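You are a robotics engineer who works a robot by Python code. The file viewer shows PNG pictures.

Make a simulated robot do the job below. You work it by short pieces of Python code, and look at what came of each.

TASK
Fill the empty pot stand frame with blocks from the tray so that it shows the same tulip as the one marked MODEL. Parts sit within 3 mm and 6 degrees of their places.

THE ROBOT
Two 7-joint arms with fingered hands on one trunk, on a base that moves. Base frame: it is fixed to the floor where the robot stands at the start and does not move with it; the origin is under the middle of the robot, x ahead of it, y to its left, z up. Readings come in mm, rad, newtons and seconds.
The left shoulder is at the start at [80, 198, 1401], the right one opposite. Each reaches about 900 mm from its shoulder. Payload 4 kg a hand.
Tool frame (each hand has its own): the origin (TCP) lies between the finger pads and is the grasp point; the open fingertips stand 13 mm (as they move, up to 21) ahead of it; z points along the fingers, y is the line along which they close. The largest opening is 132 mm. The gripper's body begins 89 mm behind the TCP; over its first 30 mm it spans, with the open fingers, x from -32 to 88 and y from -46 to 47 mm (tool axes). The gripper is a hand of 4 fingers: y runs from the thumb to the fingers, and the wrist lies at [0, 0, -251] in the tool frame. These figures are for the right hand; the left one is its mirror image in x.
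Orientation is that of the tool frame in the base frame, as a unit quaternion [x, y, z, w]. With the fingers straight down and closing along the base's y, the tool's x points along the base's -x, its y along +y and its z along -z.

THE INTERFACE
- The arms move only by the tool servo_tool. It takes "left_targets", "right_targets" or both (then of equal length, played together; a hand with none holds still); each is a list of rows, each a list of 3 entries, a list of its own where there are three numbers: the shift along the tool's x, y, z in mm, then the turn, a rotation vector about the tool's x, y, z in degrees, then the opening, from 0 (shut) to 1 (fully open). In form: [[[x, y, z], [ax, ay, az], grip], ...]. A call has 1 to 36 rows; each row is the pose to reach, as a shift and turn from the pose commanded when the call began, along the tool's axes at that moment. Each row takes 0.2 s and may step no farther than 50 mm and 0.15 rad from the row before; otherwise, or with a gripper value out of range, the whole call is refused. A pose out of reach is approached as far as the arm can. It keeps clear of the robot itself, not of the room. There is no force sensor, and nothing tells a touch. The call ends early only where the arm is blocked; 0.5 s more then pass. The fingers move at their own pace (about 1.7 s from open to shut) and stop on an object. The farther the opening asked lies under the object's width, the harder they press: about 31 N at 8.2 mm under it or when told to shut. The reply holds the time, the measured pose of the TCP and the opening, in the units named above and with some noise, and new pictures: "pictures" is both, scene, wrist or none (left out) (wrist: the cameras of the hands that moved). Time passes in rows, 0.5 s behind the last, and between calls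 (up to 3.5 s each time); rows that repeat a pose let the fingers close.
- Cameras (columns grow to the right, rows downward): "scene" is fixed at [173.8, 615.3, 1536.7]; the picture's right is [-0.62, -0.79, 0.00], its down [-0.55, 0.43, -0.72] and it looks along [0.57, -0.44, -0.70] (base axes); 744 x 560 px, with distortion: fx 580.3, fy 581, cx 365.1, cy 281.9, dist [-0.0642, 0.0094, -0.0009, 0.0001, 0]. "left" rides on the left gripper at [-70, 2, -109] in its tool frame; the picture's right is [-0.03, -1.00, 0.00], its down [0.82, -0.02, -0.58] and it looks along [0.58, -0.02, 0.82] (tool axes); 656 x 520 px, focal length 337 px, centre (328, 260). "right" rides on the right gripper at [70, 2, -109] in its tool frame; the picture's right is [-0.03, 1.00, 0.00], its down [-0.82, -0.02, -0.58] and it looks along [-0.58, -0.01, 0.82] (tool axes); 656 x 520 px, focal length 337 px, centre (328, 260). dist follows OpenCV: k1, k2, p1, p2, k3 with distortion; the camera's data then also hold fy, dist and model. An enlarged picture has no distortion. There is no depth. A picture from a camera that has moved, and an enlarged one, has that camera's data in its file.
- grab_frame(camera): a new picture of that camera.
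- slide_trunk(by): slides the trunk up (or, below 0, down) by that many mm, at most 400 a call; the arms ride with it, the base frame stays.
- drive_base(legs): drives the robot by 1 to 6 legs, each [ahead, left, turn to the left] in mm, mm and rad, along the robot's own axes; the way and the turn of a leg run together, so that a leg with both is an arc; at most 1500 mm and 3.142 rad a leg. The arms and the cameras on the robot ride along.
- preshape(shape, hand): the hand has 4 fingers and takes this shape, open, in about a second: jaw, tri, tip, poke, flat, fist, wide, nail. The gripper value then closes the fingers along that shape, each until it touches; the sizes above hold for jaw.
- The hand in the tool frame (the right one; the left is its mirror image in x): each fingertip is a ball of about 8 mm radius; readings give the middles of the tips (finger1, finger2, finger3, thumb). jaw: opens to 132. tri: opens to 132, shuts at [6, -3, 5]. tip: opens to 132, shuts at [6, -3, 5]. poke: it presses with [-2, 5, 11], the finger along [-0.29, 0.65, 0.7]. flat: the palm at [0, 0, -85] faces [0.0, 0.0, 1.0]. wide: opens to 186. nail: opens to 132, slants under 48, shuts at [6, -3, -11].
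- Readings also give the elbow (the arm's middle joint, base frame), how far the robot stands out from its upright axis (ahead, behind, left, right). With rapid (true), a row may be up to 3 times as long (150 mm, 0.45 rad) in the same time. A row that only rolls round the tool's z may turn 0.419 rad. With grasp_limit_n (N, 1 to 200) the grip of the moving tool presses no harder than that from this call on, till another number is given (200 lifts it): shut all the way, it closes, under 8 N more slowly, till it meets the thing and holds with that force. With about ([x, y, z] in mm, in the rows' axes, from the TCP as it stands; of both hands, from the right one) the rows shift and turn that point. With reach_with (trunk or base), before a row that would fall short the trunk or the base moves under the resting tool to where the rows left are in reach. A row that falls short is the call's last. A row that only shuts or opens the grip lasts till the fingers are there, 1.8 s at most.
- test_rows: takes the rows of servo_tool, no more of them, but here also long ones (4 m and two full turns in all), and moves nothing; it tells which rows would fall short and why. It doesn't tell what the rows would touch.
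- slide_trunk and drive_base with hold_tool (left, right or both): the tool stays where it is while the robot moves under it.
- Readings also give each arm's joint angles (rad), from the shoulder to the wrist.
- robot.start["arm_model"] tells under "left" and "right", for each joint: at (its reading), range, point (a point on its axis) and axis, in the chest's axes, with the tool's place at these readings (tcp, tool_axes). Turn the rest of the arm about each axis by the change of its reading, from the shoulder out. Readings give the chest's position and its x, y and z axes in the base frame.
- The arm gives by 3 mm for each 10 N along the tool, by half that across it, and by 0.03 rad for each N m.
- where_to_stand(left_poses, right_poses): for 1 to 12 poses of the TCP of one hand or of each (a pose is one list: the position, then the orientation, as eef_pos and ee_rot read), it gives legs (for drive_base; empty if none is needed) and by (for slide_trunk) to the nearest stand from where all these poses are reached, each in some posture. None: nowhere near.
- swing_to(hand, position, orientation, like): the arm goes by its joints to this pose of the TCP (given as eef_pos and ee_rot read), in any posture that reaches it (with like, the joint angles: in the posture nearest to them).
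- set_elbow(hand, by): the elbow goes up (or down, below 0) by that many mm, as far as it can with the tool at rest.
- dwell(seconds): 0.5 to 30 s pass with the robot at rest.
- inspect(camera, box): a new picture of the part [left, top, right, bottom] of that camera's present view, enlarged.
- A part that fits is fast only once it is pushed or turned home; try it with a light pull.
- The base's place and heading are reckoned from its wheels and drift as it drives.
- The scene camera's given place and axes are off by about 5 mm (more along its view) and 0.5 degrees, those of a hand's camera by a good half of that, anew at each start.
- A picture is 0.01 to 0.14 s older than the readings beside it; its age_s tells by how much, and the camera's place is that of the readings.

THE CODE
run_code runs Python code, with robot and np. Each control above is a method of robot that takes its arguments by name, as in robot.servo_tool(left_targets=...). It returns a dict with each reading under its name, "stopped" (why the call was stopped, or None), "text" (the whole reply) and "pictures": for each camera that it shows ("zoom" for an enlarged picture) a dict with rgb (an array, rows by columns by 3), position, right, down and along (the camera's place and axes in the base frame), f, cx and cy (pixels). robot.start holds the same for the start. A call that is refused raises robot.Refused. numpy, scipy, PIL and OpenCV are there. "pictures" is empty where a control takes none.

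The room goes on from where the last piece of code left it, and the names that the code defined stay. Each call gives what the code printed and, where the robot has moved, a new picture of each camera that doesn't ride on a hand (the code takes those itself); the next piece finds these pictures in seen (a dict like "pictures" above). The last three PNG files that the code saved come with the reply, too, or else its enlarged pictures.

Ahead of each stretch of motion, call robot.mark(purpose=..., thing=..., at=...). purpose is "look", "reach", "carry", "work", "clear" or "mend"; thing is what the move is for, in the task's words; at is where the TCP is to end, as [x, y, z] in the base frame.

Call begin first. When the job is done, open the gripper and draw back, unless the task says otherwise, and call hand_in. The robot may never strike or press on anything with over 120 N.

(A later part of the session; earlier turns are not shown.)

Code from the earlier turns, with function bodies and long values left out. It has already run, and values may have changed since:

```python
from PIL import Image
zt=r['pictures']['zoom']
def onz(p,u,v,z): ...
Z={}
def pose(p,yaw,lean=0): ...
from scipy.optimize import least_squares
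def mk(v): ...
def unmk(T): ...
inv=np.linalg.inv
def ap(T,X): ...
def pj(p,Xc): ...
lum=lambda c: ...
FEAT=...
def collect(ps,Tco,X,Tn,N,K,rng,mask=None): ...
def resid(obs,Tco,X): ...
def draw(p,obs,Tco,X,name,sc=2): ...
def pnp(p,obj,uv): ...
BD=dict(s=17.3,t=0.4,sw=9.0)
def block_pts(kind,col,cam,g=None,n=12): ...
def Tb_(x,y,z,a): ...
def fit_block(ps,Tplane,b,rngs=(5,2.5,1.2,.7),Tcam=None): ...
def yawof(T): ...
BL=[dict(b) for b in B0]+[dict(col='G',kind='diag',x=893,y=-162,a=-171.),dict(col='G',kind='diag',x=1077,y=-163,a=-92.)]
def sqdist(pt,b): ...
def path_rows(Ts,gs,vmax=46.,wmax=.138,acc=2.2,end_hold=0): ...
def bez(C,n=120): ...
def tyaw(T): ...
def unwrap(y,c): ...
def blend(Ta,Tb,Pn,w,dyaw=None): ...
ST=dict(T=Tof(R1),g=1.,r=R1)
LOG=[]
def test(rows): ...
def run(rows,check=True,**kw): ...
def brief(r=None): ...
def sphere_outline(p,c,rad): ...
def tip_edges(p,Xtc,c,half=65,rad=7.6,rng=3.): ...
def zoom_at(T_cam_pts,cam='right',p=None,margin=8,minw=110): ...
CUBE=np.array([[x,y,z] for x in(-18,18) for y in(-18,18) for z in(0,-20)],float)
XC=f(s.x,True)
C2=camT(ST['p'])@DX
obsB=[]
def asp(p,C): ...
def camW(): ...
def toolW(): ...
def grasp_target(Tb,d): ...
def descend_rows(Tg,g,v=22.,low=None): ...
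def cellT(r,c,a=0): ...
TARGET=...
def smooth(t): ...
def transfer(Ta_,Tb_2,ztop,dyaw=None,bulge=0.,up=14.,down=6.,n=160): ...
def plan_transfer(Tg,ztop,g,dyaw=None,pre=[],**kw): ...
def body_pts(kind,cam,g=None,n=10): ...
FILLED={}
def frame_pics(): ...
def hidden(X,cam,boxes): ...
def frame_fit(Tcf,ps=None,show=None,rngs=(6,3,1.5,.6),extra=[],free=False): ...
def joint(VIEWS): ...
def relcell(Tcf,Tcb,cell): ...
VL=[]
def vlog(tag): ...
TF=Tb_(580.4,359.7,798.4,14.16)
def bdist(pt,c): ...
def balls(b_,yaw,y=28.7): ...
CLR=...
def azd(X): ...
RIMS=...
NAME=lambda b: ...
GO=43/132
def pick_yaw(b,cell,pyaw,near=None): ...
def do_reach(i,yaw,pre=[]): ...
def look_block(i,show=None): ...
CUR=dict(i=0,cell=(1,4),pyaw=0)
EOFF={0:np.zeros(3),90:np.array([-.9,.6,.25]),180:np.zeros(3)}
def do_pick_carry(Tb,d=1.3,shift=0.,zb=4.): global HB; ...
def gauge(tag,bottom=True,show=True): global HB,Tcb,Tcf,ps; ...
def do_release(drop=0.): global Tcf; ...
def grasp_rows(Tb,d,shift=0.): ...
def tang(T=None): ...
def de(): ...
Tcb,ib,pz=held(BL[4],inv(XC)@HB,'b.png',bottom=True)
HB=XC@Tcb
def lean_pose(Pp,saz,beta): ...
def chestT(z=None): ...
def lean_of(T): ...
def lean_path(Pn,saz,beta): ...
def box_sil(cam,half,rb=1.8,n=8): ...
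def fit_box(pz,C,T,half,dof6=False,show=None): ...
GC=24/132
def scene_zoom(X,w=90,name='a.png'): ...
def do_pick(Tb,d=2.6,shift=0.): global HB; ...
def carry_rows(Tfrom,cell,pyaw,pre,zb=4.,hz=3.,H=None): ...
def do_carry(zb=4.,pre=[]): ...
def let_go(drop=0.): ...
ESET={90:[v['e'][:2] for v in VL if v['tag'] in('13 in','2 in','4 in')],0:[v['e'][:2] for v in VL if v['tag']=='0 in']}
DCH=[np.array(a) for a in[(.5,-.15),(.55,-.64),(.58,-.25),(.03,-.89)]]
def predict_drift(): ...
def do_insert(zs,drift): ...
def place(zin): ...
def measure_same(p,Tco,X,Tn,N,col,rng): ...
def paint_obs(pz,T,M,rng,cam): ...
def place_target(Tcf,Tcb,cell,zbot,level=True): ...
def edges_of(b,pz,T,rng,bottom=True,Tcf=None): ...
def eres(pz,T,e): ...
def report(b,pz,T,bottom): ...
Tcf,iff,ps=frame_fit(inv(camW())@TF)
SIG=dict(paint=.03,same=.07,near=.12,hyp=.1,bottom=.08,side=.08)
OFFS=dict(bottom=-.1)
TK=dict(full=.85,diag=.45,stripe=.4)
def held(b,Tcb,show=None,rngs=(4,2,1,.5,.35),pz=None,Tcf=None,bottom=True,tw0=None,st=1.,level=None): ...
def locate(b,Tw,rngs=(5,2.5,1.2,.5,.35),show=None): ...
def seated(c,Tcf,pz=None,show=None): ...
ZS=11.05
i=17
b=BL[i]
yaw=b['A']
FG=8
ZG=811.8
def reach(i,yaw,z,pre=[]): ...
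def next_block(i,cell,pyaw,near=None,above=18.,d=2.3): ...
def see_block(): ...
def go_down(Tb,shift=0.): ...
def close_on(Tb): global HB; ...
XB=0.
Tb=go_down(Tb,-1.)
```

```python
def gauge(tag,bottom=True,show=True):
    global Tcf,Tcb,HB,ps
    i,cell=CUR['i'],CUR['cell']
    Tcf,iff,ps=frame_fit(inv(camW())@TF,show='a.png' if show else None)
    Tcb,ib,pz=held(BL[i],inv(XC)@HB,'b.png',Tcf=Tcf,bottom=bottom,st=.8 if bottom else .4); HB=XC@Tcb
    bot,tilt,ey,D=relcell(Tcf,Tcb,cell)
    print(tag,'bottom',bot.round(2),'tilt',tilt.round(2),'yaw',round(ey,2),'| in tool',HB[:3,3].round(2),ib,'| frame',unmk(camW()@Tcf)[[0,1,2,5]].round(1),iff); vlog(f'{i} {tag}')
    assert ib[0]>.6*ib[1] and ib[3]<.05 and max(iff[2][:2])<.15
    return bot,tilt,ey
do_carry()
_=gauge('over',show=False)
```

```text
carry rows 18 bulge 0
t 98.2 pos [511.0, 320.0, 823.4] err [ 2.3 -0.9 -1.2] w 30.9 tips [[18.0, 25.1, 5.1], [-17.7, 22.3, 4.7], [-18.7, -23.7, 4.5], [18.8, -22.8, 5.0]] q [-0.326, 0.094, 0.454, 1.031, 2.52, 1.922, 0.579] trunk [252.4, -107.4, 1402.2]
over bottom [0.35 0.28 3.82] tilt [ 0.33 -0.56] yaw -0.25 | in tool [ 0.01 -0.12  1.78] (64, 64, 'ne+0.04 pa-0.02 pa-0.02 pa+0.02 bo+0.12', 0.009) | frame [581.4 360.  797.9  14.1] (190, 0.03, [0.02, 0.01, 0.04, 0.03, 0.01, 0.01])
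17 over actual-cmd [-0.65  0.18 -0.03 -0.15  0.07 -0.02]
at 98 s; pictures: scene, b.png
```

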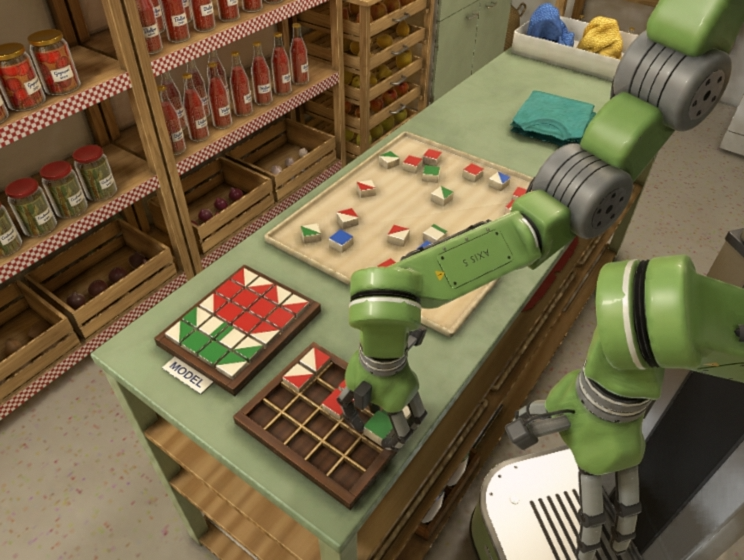

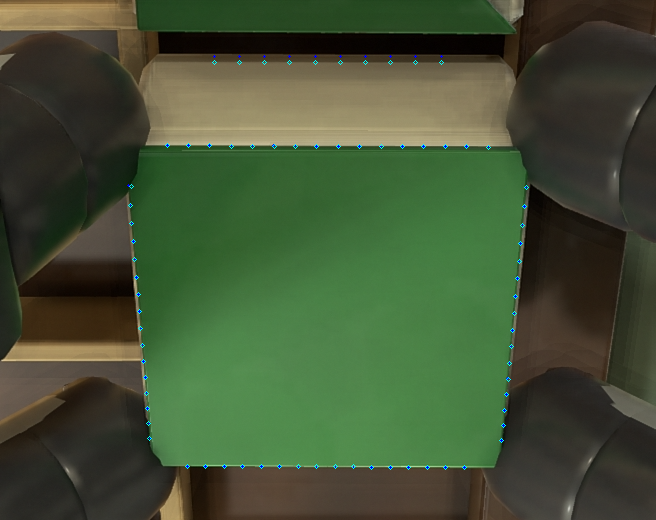

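```python
FEAT['C']=(lambda c:lum(c), lambda c:(c[...,0]>55)&(c[...,1]>0.72*c[...,0])&(c[...,2]>0.42*c[...,0])&(c[...,1]<1.05*c[...,0]), lambda c:c[...,0]>-1, 12)
VL.pop(); _=gauge('over',show=False)
def place(zin):
    dr=predict_drift()*.85
    do_insert((2.8,max(-.5,zin*.3),zin),dr)
    bot,tilt,ey=gauge('in',bottom=False,show=False); ch=VL[-1]['e'][:2]-VL[-2]['e'][:2]; print('drift foreseen',dr.round(2),'found',ch.round(2))
    Image.fromarray(ST['p']['rgb']).save('a.png')
    assert bot[2]<zin+1.3 and np.abs(tilt).max()<2.2 and np.abs(bot[:2]).max()<1.1, 'not in'
    DCH.append(ch); ESET[CUR['pyaw']].append(VL[-1]['e'][:2])
    do_release()
place(-3.5)
```

```text
over bottom [0.34 0.1  4.  ] tilt [ 0.37 -0.49] yaw -0.24 | in tool [ 0.16 -0.12  1.62] (64, 64, 'ne+0.09 pa+0.00 pa+0.00 pa+0.00 bo-0.04', 0.008) | frame [581.4 360.  797.9  14.1] (188, 0.029, [0.02, 0.01, 0.04, 0.03, 0.01, 0.01])
17 over actual-cmd [-0.64  0.18 -0.02 -0.15  0.06 -0.02]
t 99.2 pos [508.0, 320.2, 816.5] err [-0.1 -0.7 -0.6] w 30.9 tips [[18.0, 25.1, 5.1], [-17.7, 22.3, 4.7], [-18.7, -23.7, 4.5], [18.8, -22.8, 5.0]] q [-0.328, 0.105, 0.435, 1.019, 2.534, 1.894, 0.595] trunk [252.4, -107.2, 1402.2]
in bottom [-0.48 -0.   -3.12] tilt [ 0.4  -0.42] yaw -0.25 | in tool [ 0.14 -0.13  1.66] (64, 64, 'ne+0.11 pa-0.01 pa-0.01 pa+0.01', 0.008) | frame [581.  359.4 798.5  14.3] (162, 0.035, [0.02, 0.02, 0.04, 0.03, 0.02, 0.01])
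17 in actual-cmd [-0.89 -0.09  0.4  -0.21  0.09 -0.28]
drift foreseen [ 0.25 -0.26] found [-0.24 -0.26]
seated (5, 3) [-0.21  0.18 11.4 ] [0.07 0.02 0.32] (64, 64, 'pa-0.00 ne+0.05 pa+0.00 pa-0.00', 0.006)
at 101 s; pictures: scene, b.png, a.png, c.png
```

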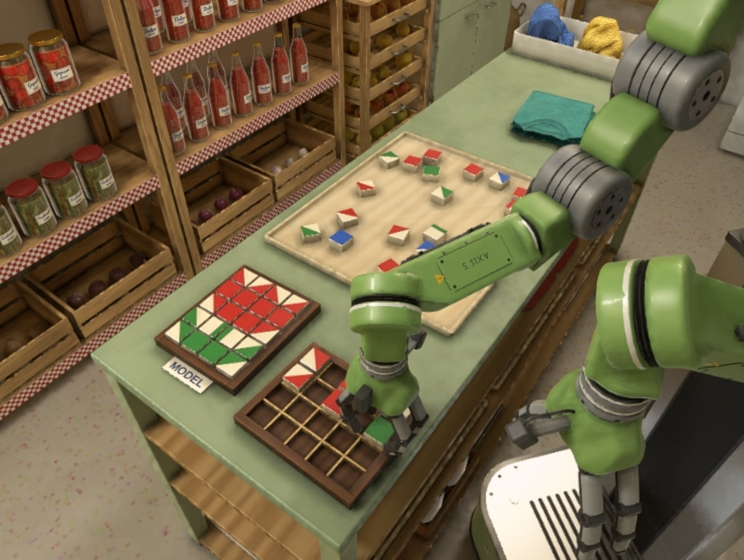

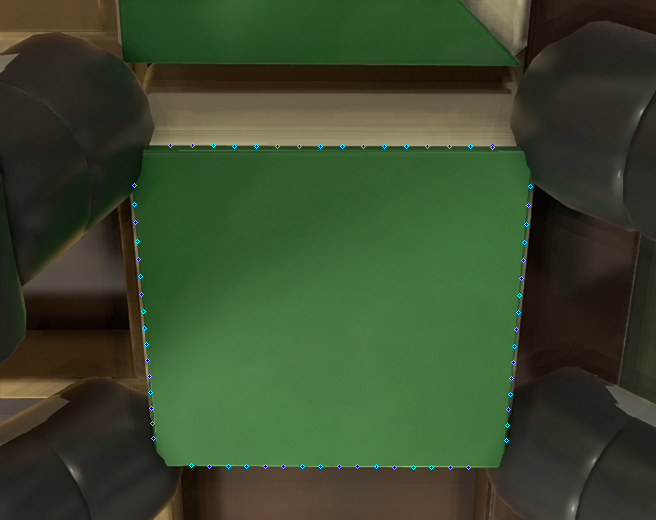

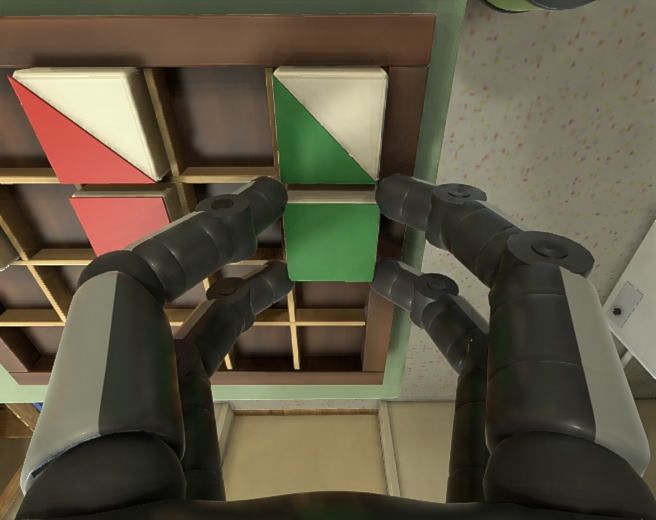

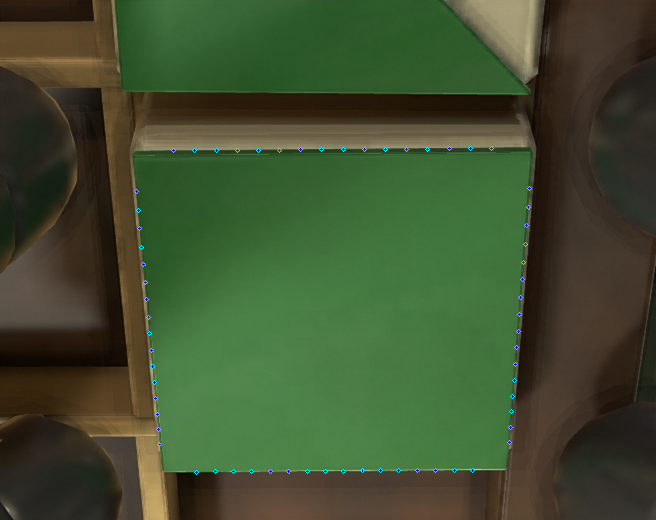

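```python
Tb=next_block(18,(5,2),90,near=50,above=14.)
Tb=go_down(Tb)
close_on(Tb)
do_carry()
_=gauge('over',show=False)
```

```text
pick yaw 39.9 room (4.0, 11) rows 19 bulge 0
block 18 in tool [ 0.99  0.02 16.24] turn -0.32 cmd-map [-0.8 -0.6] z 812.0 64 64 0.007
block 18 in tool [-0.37  0.6   2.96] turn 0.23 cmd-map [-1.   0.1] z 811.4 64 64 0.009
gripped: width 31.3 tips [23.9 23.1 24.3 23.5] 5.1 in tool [0.41 0.16 1.22] [-0.33 -0.59 -1.18] (63, 64, 'ne+0.05 pa-0.01 pa-0.01 pa+0.01 bo+0.04', 0.008)
carry rows 22 bulge 0
t 113.2 pos [499.9, 359.9, 824.3] err [0.9 0.1 0.1] w 31.3 tips [[17.5, 23.9, 5.4], [-17.6, 23.1, 5.1], [-18.4, -24.3, 5.4], [18.6, -23.5, 4.5]] q [-0.354, 0.293, 0.326, 0.911, 2.552, 1.859, 0.641] trunk [253.4, -107.2, 1402.0]
over bottom [0.02 0.3  4.94] tilt [-0.35  0.02] yaw -0.49 | in tool [0.17 0.25 0.92] (64, 64, 'ne+0.08 pa+0.00 pa+0.00 pa+0.00 bo-0.03', 0.006) | frame [581.3 360.6 797.1  14.2] (143, 0.032, [0.02, 0.03, 0.05, 0.03, 0.03, 0.02])
18 over actual-cmd [-0.91  0.48  0.64 -0.43  0.16  0.17]
at 113 s; pictures: scene, c.png, b.png
```

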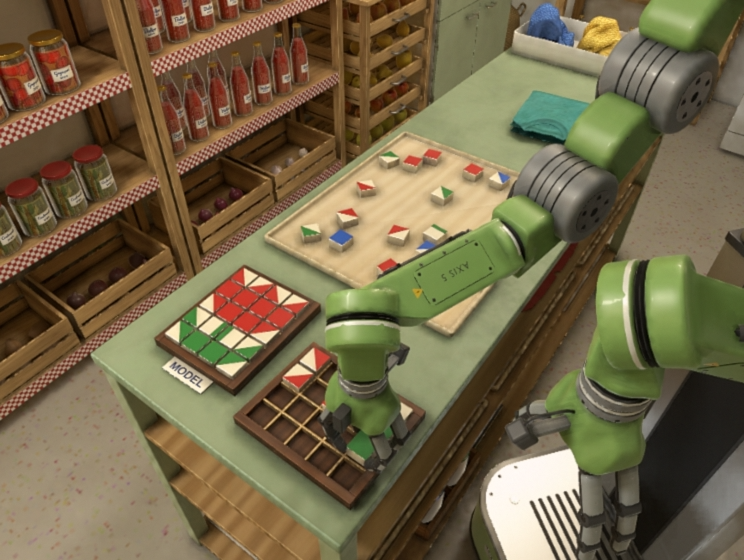

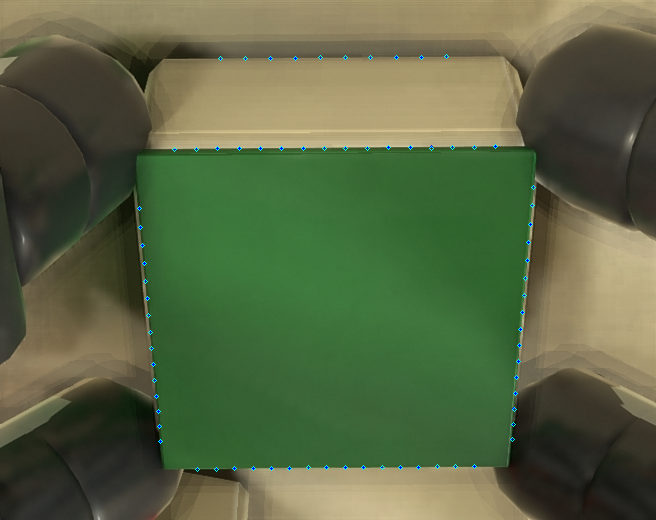

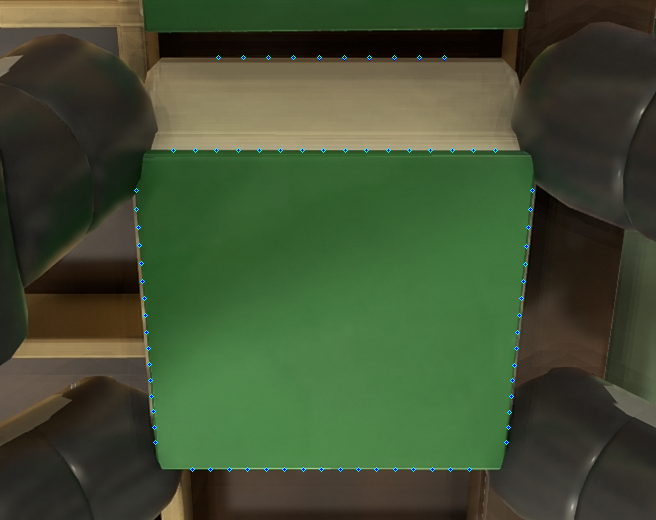

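```python
place(-3.5)
def with_trunk(by):
    z0=ST['r']['chest position'][2]; r=robot.slide_trunk(by=by)
    if r['stopped']: print(r['text'])
    ST['T']=ST['T'].copy(); ST['T'][2,3]+=by; ST['r']=r; ST['p']=robot.grab_frame(camera='right')['pictures']['right']
    print('trunk',z0,'->',r['chest position'][2]); brief()
i=11; CUR.update(i=i,cell=(3,2),pyaw=90,d=2.3); yaw=pick_yaw(BL[i],(3,2),90,near=110)
DZ=150; Tg=pose([*BL[i]['X'],ZG-2.3+26+DZ],yaw); a=ST['T'][:3,3]; e=Tg[:3,3]
Pn=np.vstack([np.linspace(a,a+[0,0,16],10)[:-1],bez([a+[0,0,16],a+[0,0,70],[800,200,e[2]],e],111)])
w=np.r_[0,np.cumsum(np.linalg.norm(np.diff(Pn[:,:2],axis=0),axis=1))]; w/=w[-1]
rows=[(T,GO) for T,_ in path_rows(blend(ST['T'],Tg,Pn,w),0,vmax=np.interp(w,[0,.02],[22,47]))]
print(round(yaw),len(rows),test(rows))
robot.mark(purpose='reach',thing='red block',at=[*BL[i]['X'].round(1).tolist(),809.5])
run(rows); with_trunk(-DZ)
Tb=see_block()
```

```text
t 114.2 pos [500.3, 359.7, 815.5] err [ 1.6 -0.2 -0.3] w 31.3 tips [[17.5, 23.9, 5.4], [-17.6, 23.1, 5.1], [-18.4, -24.3, 5.4], [18.6, -23.5, 4.5]] q [-0.354, 0.305, 0.304, 0.894, 2.569, 1.822, 0.656] trunk [253.4, -107.1, 1402.0]
in bottom [ 0.2  -0.17 -3.32] tilt [-0.24  0.1 ] yaw -0.46 | in tool [0.12 0.25 0.97] (64, 64, 'ne+0.06 pa-0.00 pa-0.00 pa+0.00', 0.004) | frame [580.1 359.7 798.   14.3] (129, 0.028, [0.03, 0.03, 0.05, 0.03, 0.03, 0.03])
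18 in actual-cmd [-0.44 -0.14  0.87 -0.47  0.17 -0.28]
drift foreseen [ 0.25 -0.37] found [ 0.47 -0.62]
seated (5, 2) [-0.12 -0.36 11.55] [0.03 0.01 1.23] (64, 64, 'pa-0.00 ne+0.03 pa+0.00 pa-0.00', 0.008)
114 21 every row is in reach
trunk 1409.0 -> 1259.7
t 123.2 pos [1014.2, -191.5, 836.5] err [-0.4 -0.4  1. ] w 41.5 tips [[17.7, 28.6, 4.8], [-18.1, 29.0, 5.3], [-18.0, -29.0, 6.0], [19.7, -29.4, 4.9]] q [1.276, 0.483, 0.646, 0.611, 2.382, 2.168, -1.311] trunk [254.9, -109.8, 1259.7]
block 11 in tool [ 1.29  0.63 28.99] turn 0.23 cmd-map [-0.3 -1.5] z 811.2 64 64 0.006
at 123 s; pictures: scene, a.png, c.png, b.png
```

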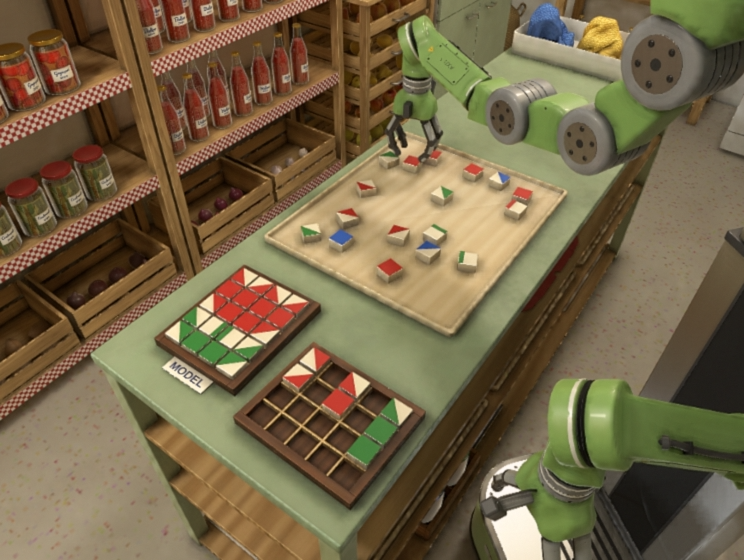

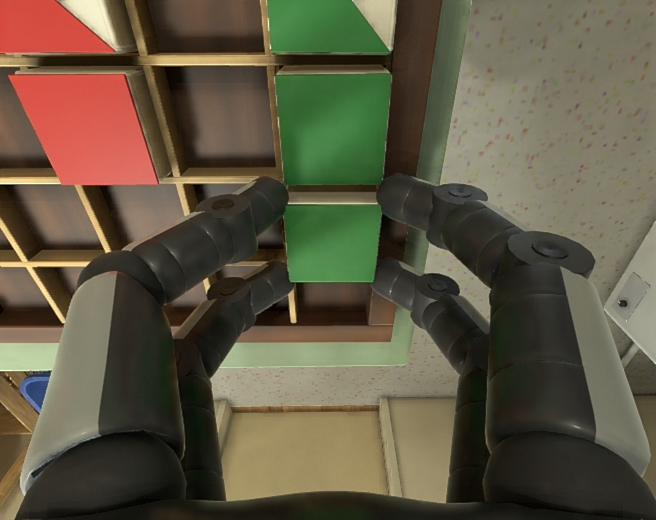

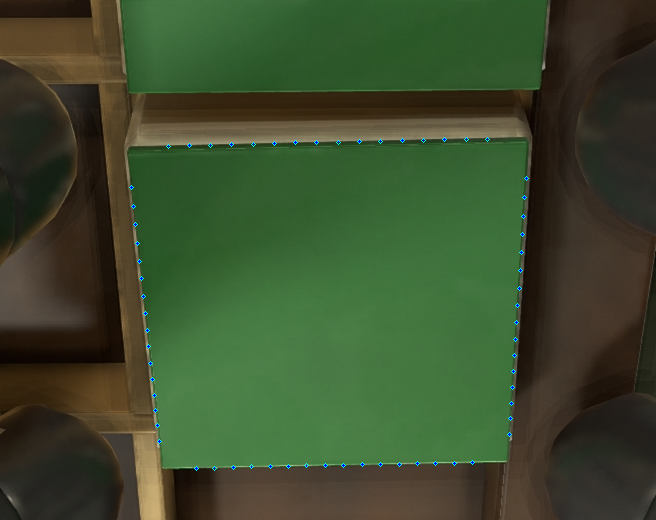

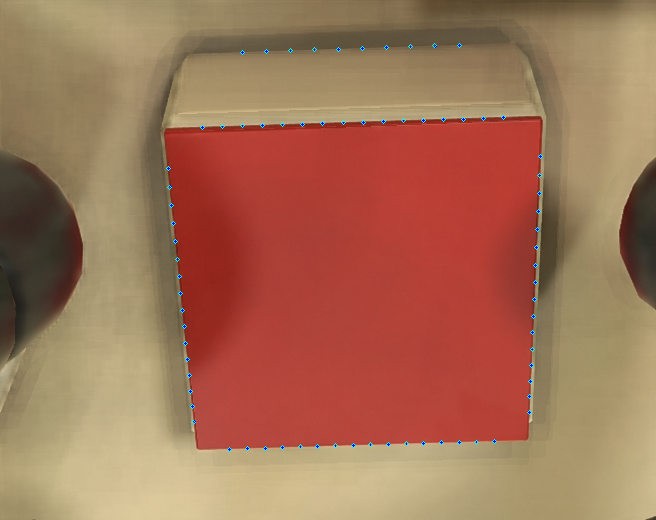

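```python
Tb=go_down(Tb)
close_on(Tb)
do_carry()
_=gauge('over',show=False)
```

```text
block 11 in tool [ 0.24 -0.04  2.4 ] turn -0.27 cmd-map [-0.1 -1.7] z 811.2 64 64 0.007
gripped: width 32.1 tips [22.8 22.8 24.5 24. ] 4.7 in tool [ 0.27 -0.03  1.45] [0.4  0.63 0.16] (63, 64, 'pa-0.01 ne+0.05 pa+0.01 pa-0.01 bo+0.06', 0.008)
carry rows 22 bulge 0
t 130.4 pos [574.8, 378.9, 825.7] err [-1.6 -0.3  1.2] w 32.2 tips [[17.9, 22.8, 4.7], [-18.0, 22.8, 4.7], [-17.5, -22.7, 4.9], [19.0, -23.2, 4.9]] q [-0.208, 0.339, 0.51, 1.019, 2.25, 2.375, 0.216] trunk [252.8, -108.2, 1264.2]
over bottom [-1.11  0.98  4.07] tilt [ 0.41 -0.57] yaw 0.32 | in tool [ 0.28 -0.06  1.45] (64, 64, 'pa-0.00 ne+0.10 pa+0.00 pa-0.00 bo-0.02', 0.009) | frame [580.8 359.9 798.3  13.8] (134, 0.019, [0.04, 0.03, 0.06, 0.03, 0.04, 0.02])
11 over actual-cmd [-1.89  1.18  0.07  0.06  0.14  0.31]
at 130 s; pictures: scene, c.png, b.png
```

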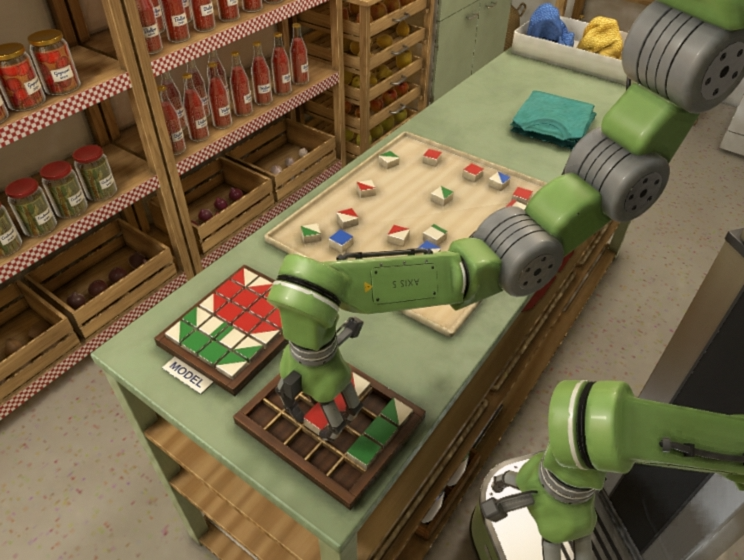

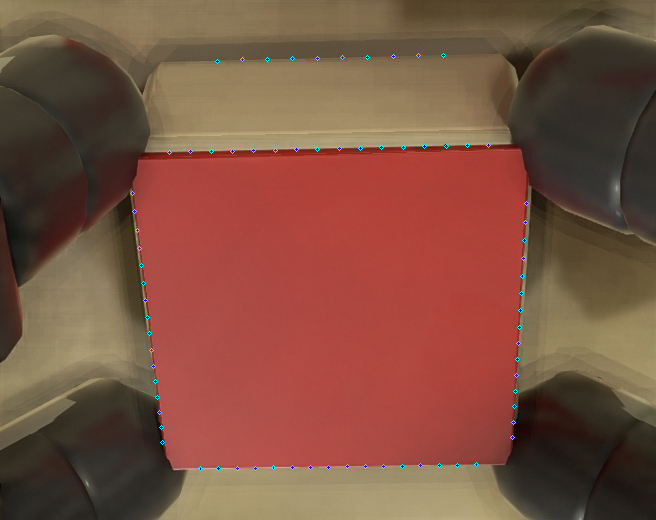

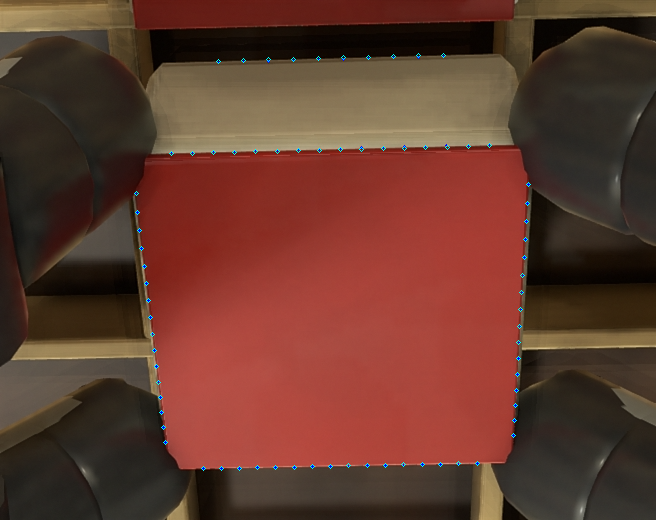

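```python
ESET_HIGH=dict(ESET); ESET={90:[np.array([-1.1,.4])],0:[np.array([-1.7,.3])]}
place(-3.5)
```

```text
t 132.2 pos [575.8, 378.4, 817.3] err [-1.4 -0.5  0.4] w 32.3 tips [[17.9, 22.8, 4.7], [-18.0, 22.8, 4.7], [-17.5, -22.7, 4.9], [19.0, -23.2, 4.9]] q [-0.206, 0.34, 0.492, 1.021, 2.267, 2.351, 0.236] trunk [252.9, -108.1, 1264.2]
in bottom [-0.25  0.   -3.47] tilt [ 0.25 -0.39] yaw -0.1 | in tool [0.29 0.03 1.39] (63, 64, 'pa-0.00 ne+0.08 pa+0.01 pa-0.00', 0.01) | frame [581.7 359.  799.1  14.1] (124, 0.021, [0.04, 0.03, 0.06, 0.03, 0.03, 0.03])
11 in actual-cmd [-1.75  0.81  0.03 -0.08  0.19  0.17]
drift foreseen [ 0.37 -0.46] found [ 0.14 -0.36]
seated (3, 2) [ 0.24 -0.11 11.26] [ 0.06 -0.02  0.8 ] (64, 64, 'pa-0.00 ne+0.02 pa+0.00 pa-0.00', 0.006)
at 134 s; pictures: scene, b.png, a.png, c.png
```

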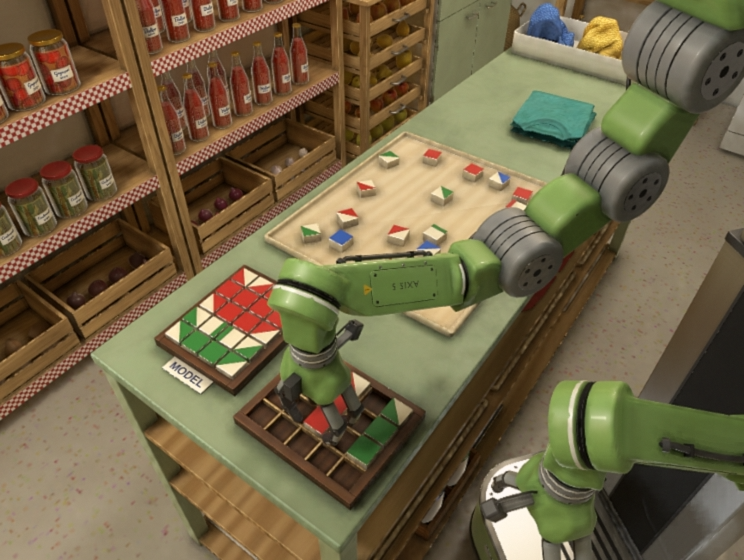

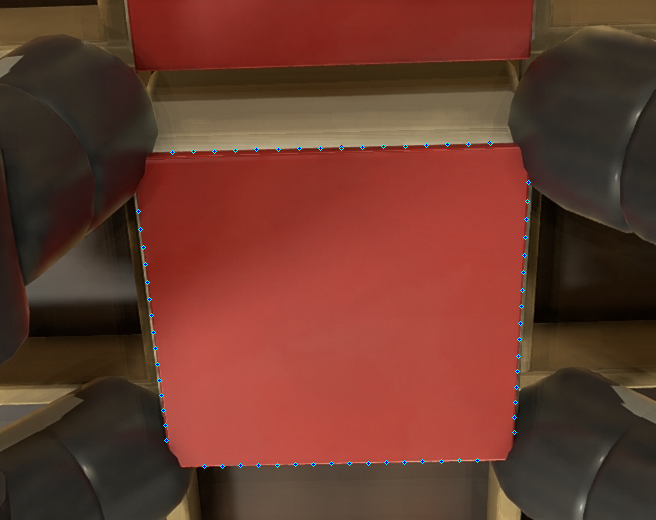

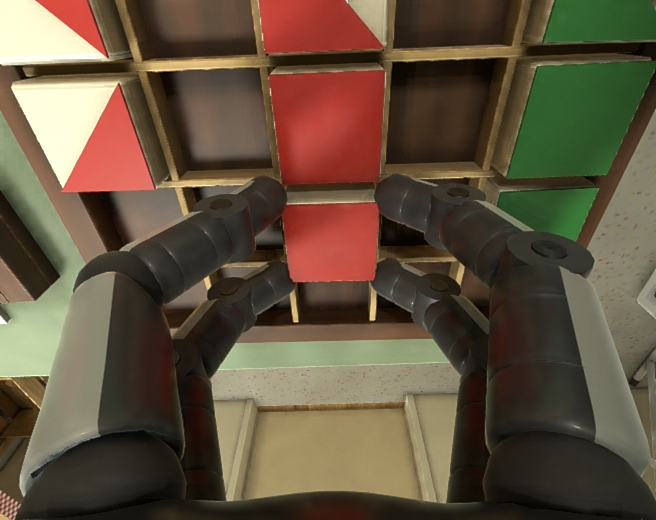

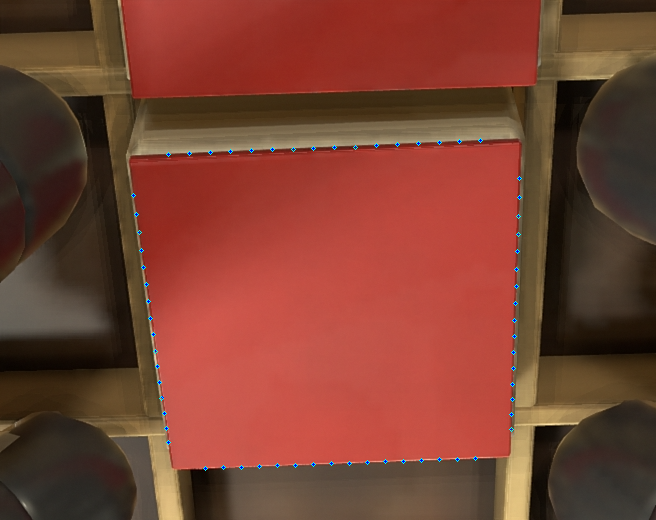

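```python
def s2h(X): return np.array([X[0]-10.2+.009*X[1],X[1]+.7])
RC=[s2h(onz(zt,*q,792.)) for q in [(30,290),(347,53),(719,188),(453,513)]]; print(np.round(RC))
def rimroom(pt):
    return min(abs(np.cross(np.r_[(RC[(k+1)%4]-RC[k])/np.linalg.norm(RC[(k+1)%4]-RC[k]),0],np.r_[pt-RC[k],0])[2]) for k in range(4))-4.5
for i in (23,9,5,3,15,12,10,8,1,22,16,14):
    print(i,[round(min(rimroom(p_) for p_ in balls(BL[i],BL[i]['A']+90*k)),1) for k in (0,1)])
```

```text
[[1000.  214.]
 [1132. -271.]
 [ 720. -386.]
 [ 584.  103.]]
23 [np.float64(0.7), np.float64(7.6)]
9 [np.float64(24.7), np.float64(26.5)]
5 [np.float64(56.8), np.float64(61.1)]
3 [np.float64(131.5), np.float64(123.5)]
15 [np.float64(22.8), np.float64(20.9)]
12 [np.float64(20.4), np.float64(29.4)]
10 [np.float64(30.1), np.float64(20.6)]
8 [np.float64(38.6), np.float64(36.2)]
1 [np.float64(34.6), np.float64(26.9)]
22 [np.float64(141.7), np.float64(151.4)]
16 [np.float64(122.1), np.float64(131.6)]
14 [np.float64(32.8), np.float64(27.5)]
at 134 s; pictures: none, as the robot has not moved
```

```python
EOFF[90]=np.array([-1.6,.9,0]); EOFF[0]=np.array([-2.2,.8,0])
for j in (23,12,10,9): BL[j]['X']=BL[j]['X']+[-.4,-.9]
Tb=next_block(23,(5,1),90,above=4.,d=1.6)
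close_on(Tb)
```

```text
pick yaw 87.4 room (43.0, 12) rows 20 bulge 0
block 23 in tool [ 0.23 -1.09  7.9 ] turn -0.12 cmd-map [ 1.1 -0.3] z 811.0 48 48 0.005
gripped: width 31.8 tips [22.8 22.9 22.8 23.8] 5.0 in tool [0.56 0.04 2.13] [-0.07  0.39  0.2 ] (47, 48, 'pa-0.01 pa-0.00 ne-0.15 bo+0.02 si+0.04', 0.006)
at 140 s; pictures: scene, b.png, c.png
```

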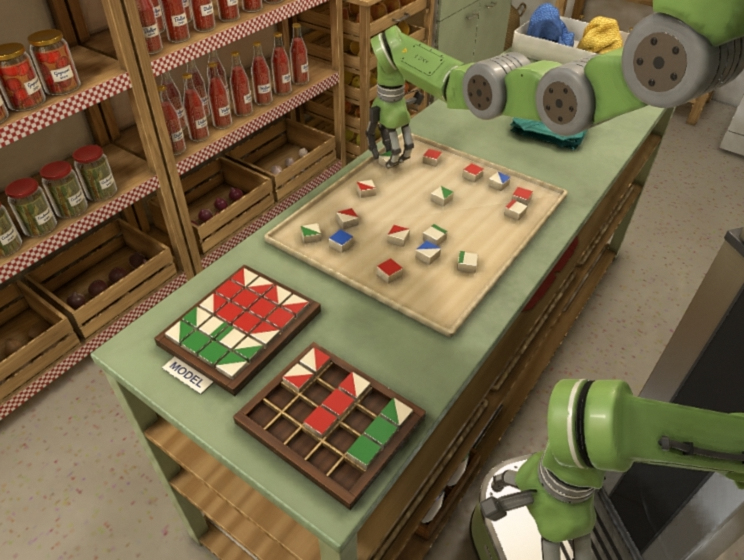

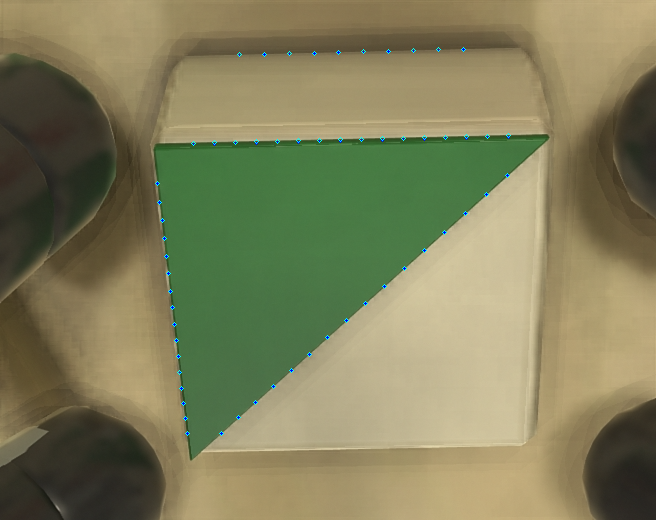

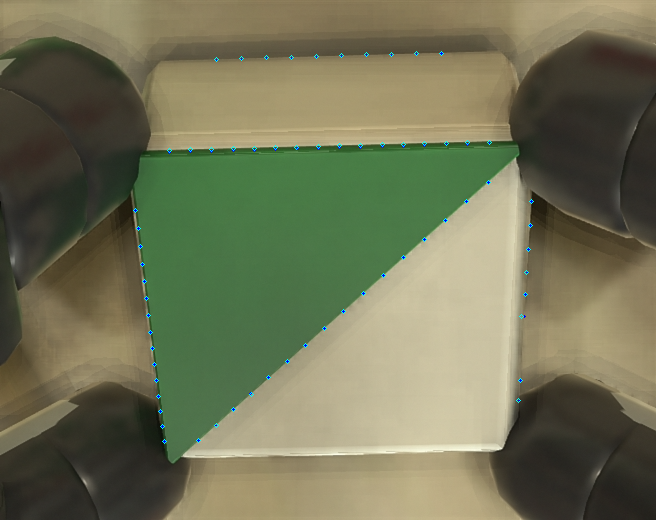

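```python
do_carry()
_=gauge('over',show=True)
```

```text
carry rows 24 bulge 0
t 146.4 pos [489.5, 399.7, 824.9] err [-0.3  1.3 -0.2] w 31.8 tips [[18.0, 22.8, 4.9], [-17.5, 22.9, 4.9], [-17.5, -22.8, 5.1], [19.4, -23.8, 5.0]] q [-0.379, 0.403, 0.424, 1.026, 2.262, 2.358, 0.405] trunk [253.7, -107.8, 1270.1]
over bottom [ 0.38 -0.05  5.3 ] tilt [ 0.17 -0.08] yaw -0.33 | in tool [ 0.66 -0.09  2.16] (48, 48, 'pa-0.01 pa+0.00 ne-0.09 bo+0.00 si+0.04', 0.007) | frame [581.8 361.  796.7  14.3] (92, 0.031, [0.03, 0.02, 0.09, 0.08, 0.04, 0.02])
23 over actual-cmd [-1.27  0.94  1.33 -0.42  0.17 -0.23]
at 146 s; pictures: scene, a.png, b.png
```

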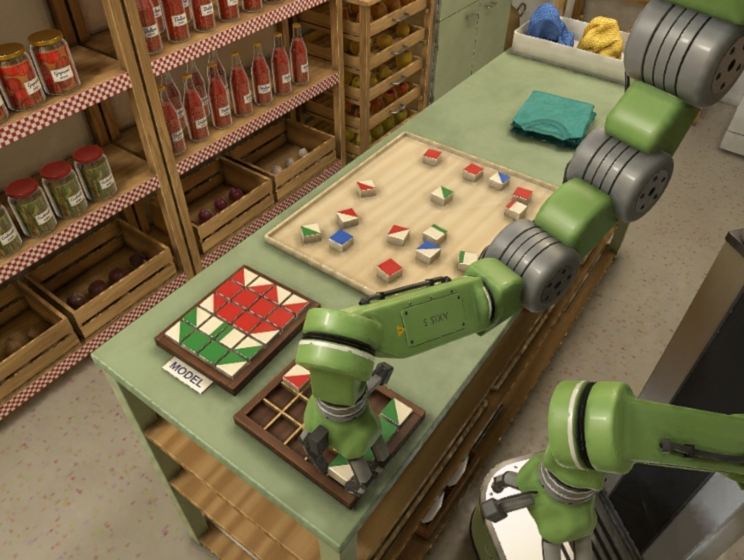

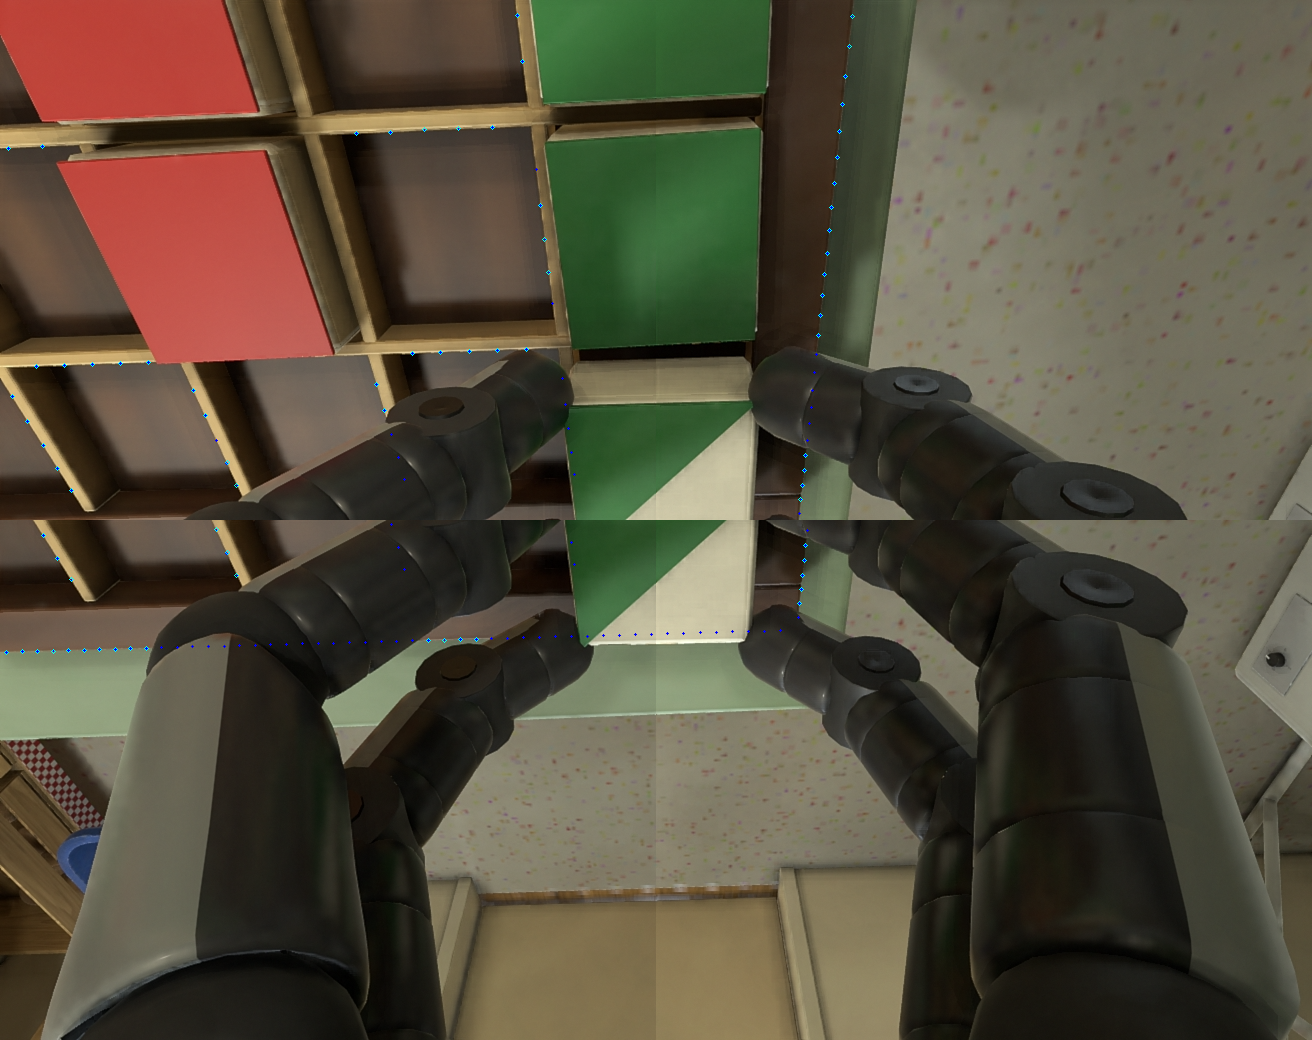

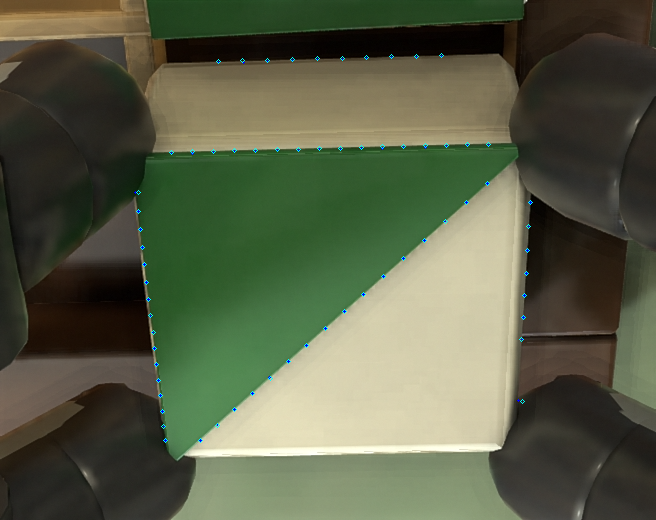

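```python
place(-3.5)
ZG=811.4
Tb=next_block(5,(1,2),90,above=3.,d=2.0)
close_on(Tb)
do_carry()
_=gauge('over',show=False)
```

```text
t 147.3 pos [489.1, 398.4, 816.1] err [-0.1 -0.3 -0.2] w 31.8 tips [[18.0, 22.8, 4.9], [-17.5, 22.9, 4.9], [-17.5, -22.8, 5.1], [19.4, -23.8, 5.0]] q [-0.38, 0.407, 0.4, 1.023, 2.286, 2.321, 0.422] trunk [253.7, -107.7, 1270.1]
in bottom [-0.15 -0.42 -3.76] tilt [0.09 0.17] yaw 0.15 | in tool [ 0.68 -0.09  2.14] (48, 48, 'pa-0.01 pa+0.00 ne-0.10 si+0.04', 0.006) | frame [580.8 360.2 796.1  14.3] (78, 0.026, [0.05, 0.03, 0.1, 0.08, 0.04, 0.03])
23 in actual-cmd [-1.33  0.21  1.05 -0.59  0.15 -0.07]
drift foreseen [ 0.15 -0.36] found [-0.05 -0.73]
seated (5, 1) [-0.23 -0.3  11.09] [ 0.05 -0.08 -0.68] (48, 48, 'pa-0.01 pa+0.00 ne-0.10 si+0.04', 0.006)
pick yaw 166.5 room (12.5, 20) rows 17 bulge 0
block 5 in tool [-2.04  0.85  5.87] turn -0.36 cmd-map [-2.2 -0.4] z 811.2 48 48 0.007
gripped: width 31.8 tips [25.  24.2 23.8 22.8] 5.3 in tool [-0.27  1.08  1.67] [-0.4   0.1  -0.44] (48, 48, 'pa-0.00 ne-0.11 pa-0.00 bo+0.03 si+0.01', 0.007)
carry rows 16 bulge 0
t 159.0 pos [656.4, 398.1, 825.9] err [ 0.4 -0.1  1.2] w 31.3 tips [[17.9, 25.0, 4.7], [-17.6, 24.2, 5.5], [-17.8, -23.8, 5.5], [18.4, -22.5, 5.2]] q [-0.073, 0.548, 0.36, 0.867, 2.351, 2.22, 0.175] trunk [252.8, -107.8, 1270.7]
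over bottom [-0.04 -0.88  5.14] tilt [-0.   -0.07] yaw -0.09 | in tool [-0.15  1.    1.55] (48, 48, 'pa-0.01 ne-0.13 pa-0.00 bo+0.01 si+0.04', 0.006) | frame [580.5 358.9 797.7  14.1] (126, 0.021, [0.03, 0.04, 0.09, 0.05, 0.03, 0.02])
5 over actual-cmd [-1.73  0.13  1.02 -0.27  0.12  0.06]
at 159 s; pictures: scene, a.png, c.png, b.png
```

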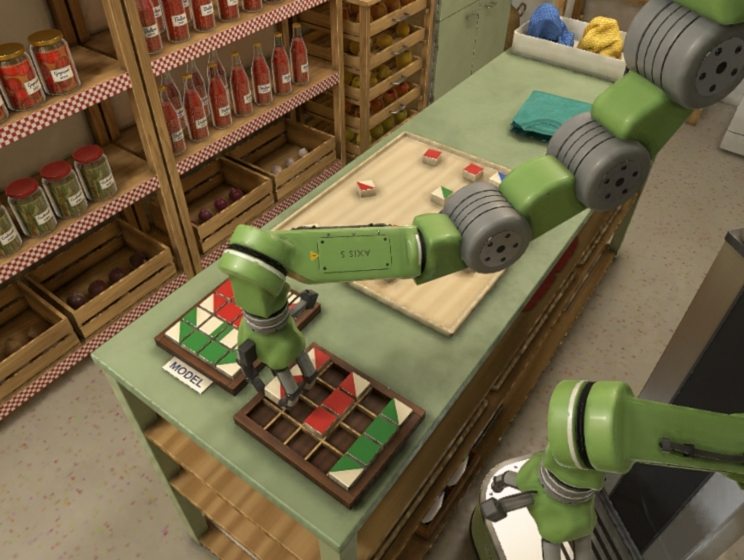

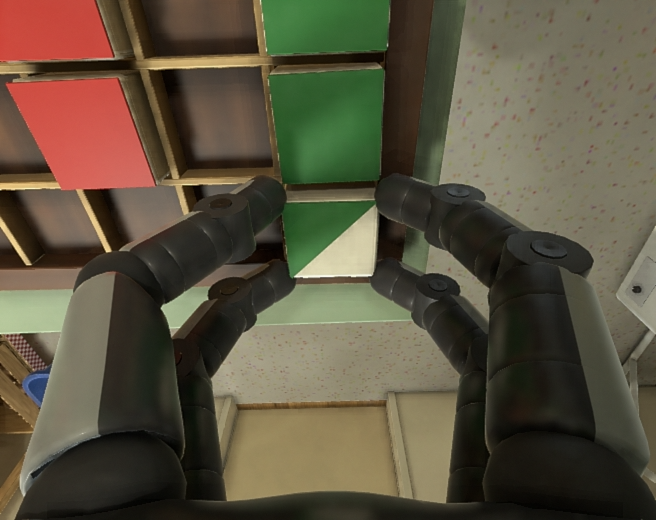

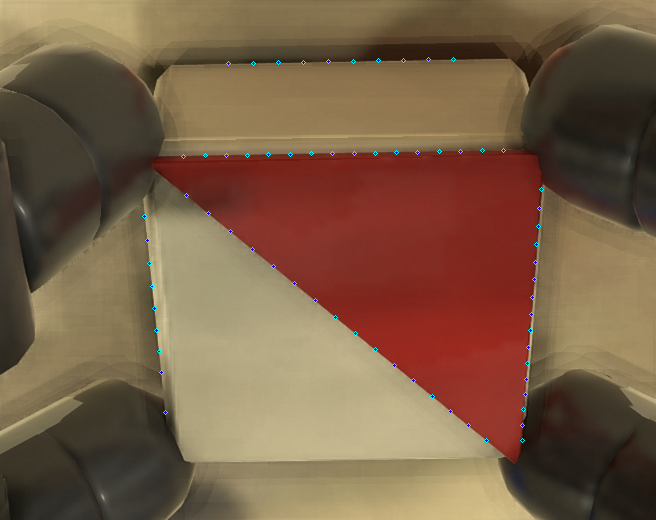

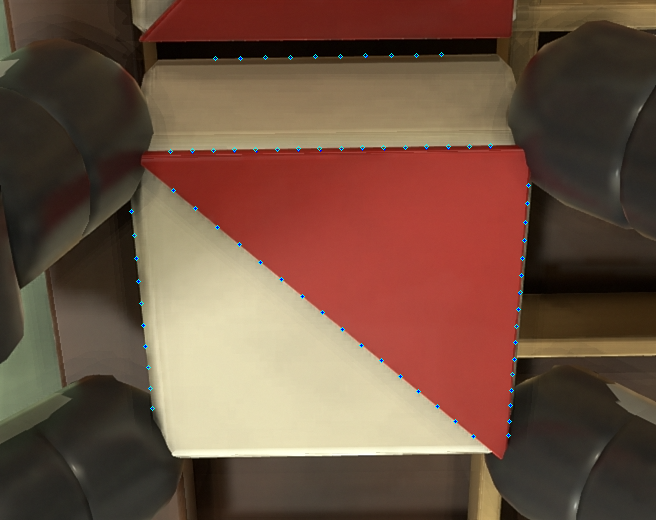

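```python
place(-3.5)
EOFF[90]=np.array([-1.6,.6,.9])
Tb=next_block(9,(1,1),90,above=3.,d=2.0)
close_on(Tb)
do_carry()
_=gauge('over',show=False)
```

```text
t 160.1 pos [656.1, 398.0, 816.2] err [ 0.6 -1.1  0.2] w 31.3 tips [[17.9, 25.0, 4.7], [-17.6, 24.2, 5.5], [-17.8, -23.8, 5.5], [18.4, -22.5, 5.2]] q [-0.073, 0.564, 0.328, 0.855, 2.379, 2.176, 0.201] trunk [252.9, -107.6, 1270.6]
in bottom [ 0.42 -0.07 -4.53] tilt [0.07 0.06] yaw -0.11 | in tool [-0.09  1.    1.49] (48, 48, 'pa-0.01 ne-0.11 pa+0.00 si+0.04', 0.006) | frame [579.4 359.8 797.3  14.3] (111, 0.02, [0.03, 0.04, 0.09, 0.05, 0.03, 0.02])
5 in actual-cmd [-1.05  0.03 -0.07 -0.36  0.17 -0.04]
drift foreseen [ 0.24 -0.09] found [ 0.67 -0.1 ]
seated (1, 2) [ 0.15 -0.35 11.12] [ 0.12 -0.08 -0.22] (48, 48, 'pa-0.01 ne-0.10 pa+0.00 si+0.04', 0.007)
pick yaw 66.9 room (107.9, 22) rows 17 bulge 0
block 9 in tool [ 0.27 -0.03  5.82] turn -0.11 cmd-map [-0.1 -0.2] z 811.3 42 48 0.012
gripped: width 32.2 tips [23.5 24.  23.2 23. ] 4.9 in tool [0.85 0.79 2.29] [-0.18 -0.65 -0.59] (36, 48, 'hy+0.01 pa+0.00 pa-0.00 bo-0.02 si+0.02', 0.009)
carry rows 19 bulge 0
t 172.5 pos [645.1, 438.3, 824.6] err [-0.4  0.   0.2] w 31.8 tips [[18.3, 23.5, 5.1], [-17.2, 24.0, 4.5], [-18.3, -23.2, 5.0], [17.9, -23.0, 4.9]] q [-0.112, 0.782, 0.169, 0.723, 2.45, 2.059, 0.307] trunk [253.0, -106.5, 1269.8]
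over bottom [0.39 0.72 4.26] tilt [ 0.2 -0.6] yaw -0.31 | in tool [0.84 0.5  2.41] (48, 48, 'hy+0.07 pa+0.01 pa-0.01 bo-0.08 si+0.06', 0.008) | frame [581.1 358.8 799.3  14.2] (74, 0.024, [0.03, 0.03, 0.11, 0.08, 0.05, 0.03])
9 over actual-cmd [-1.42  1.09  1.27 -0.11  0.36 -0.02]
at 173 s; pictures: scene, a.png, c.png, b.png
```

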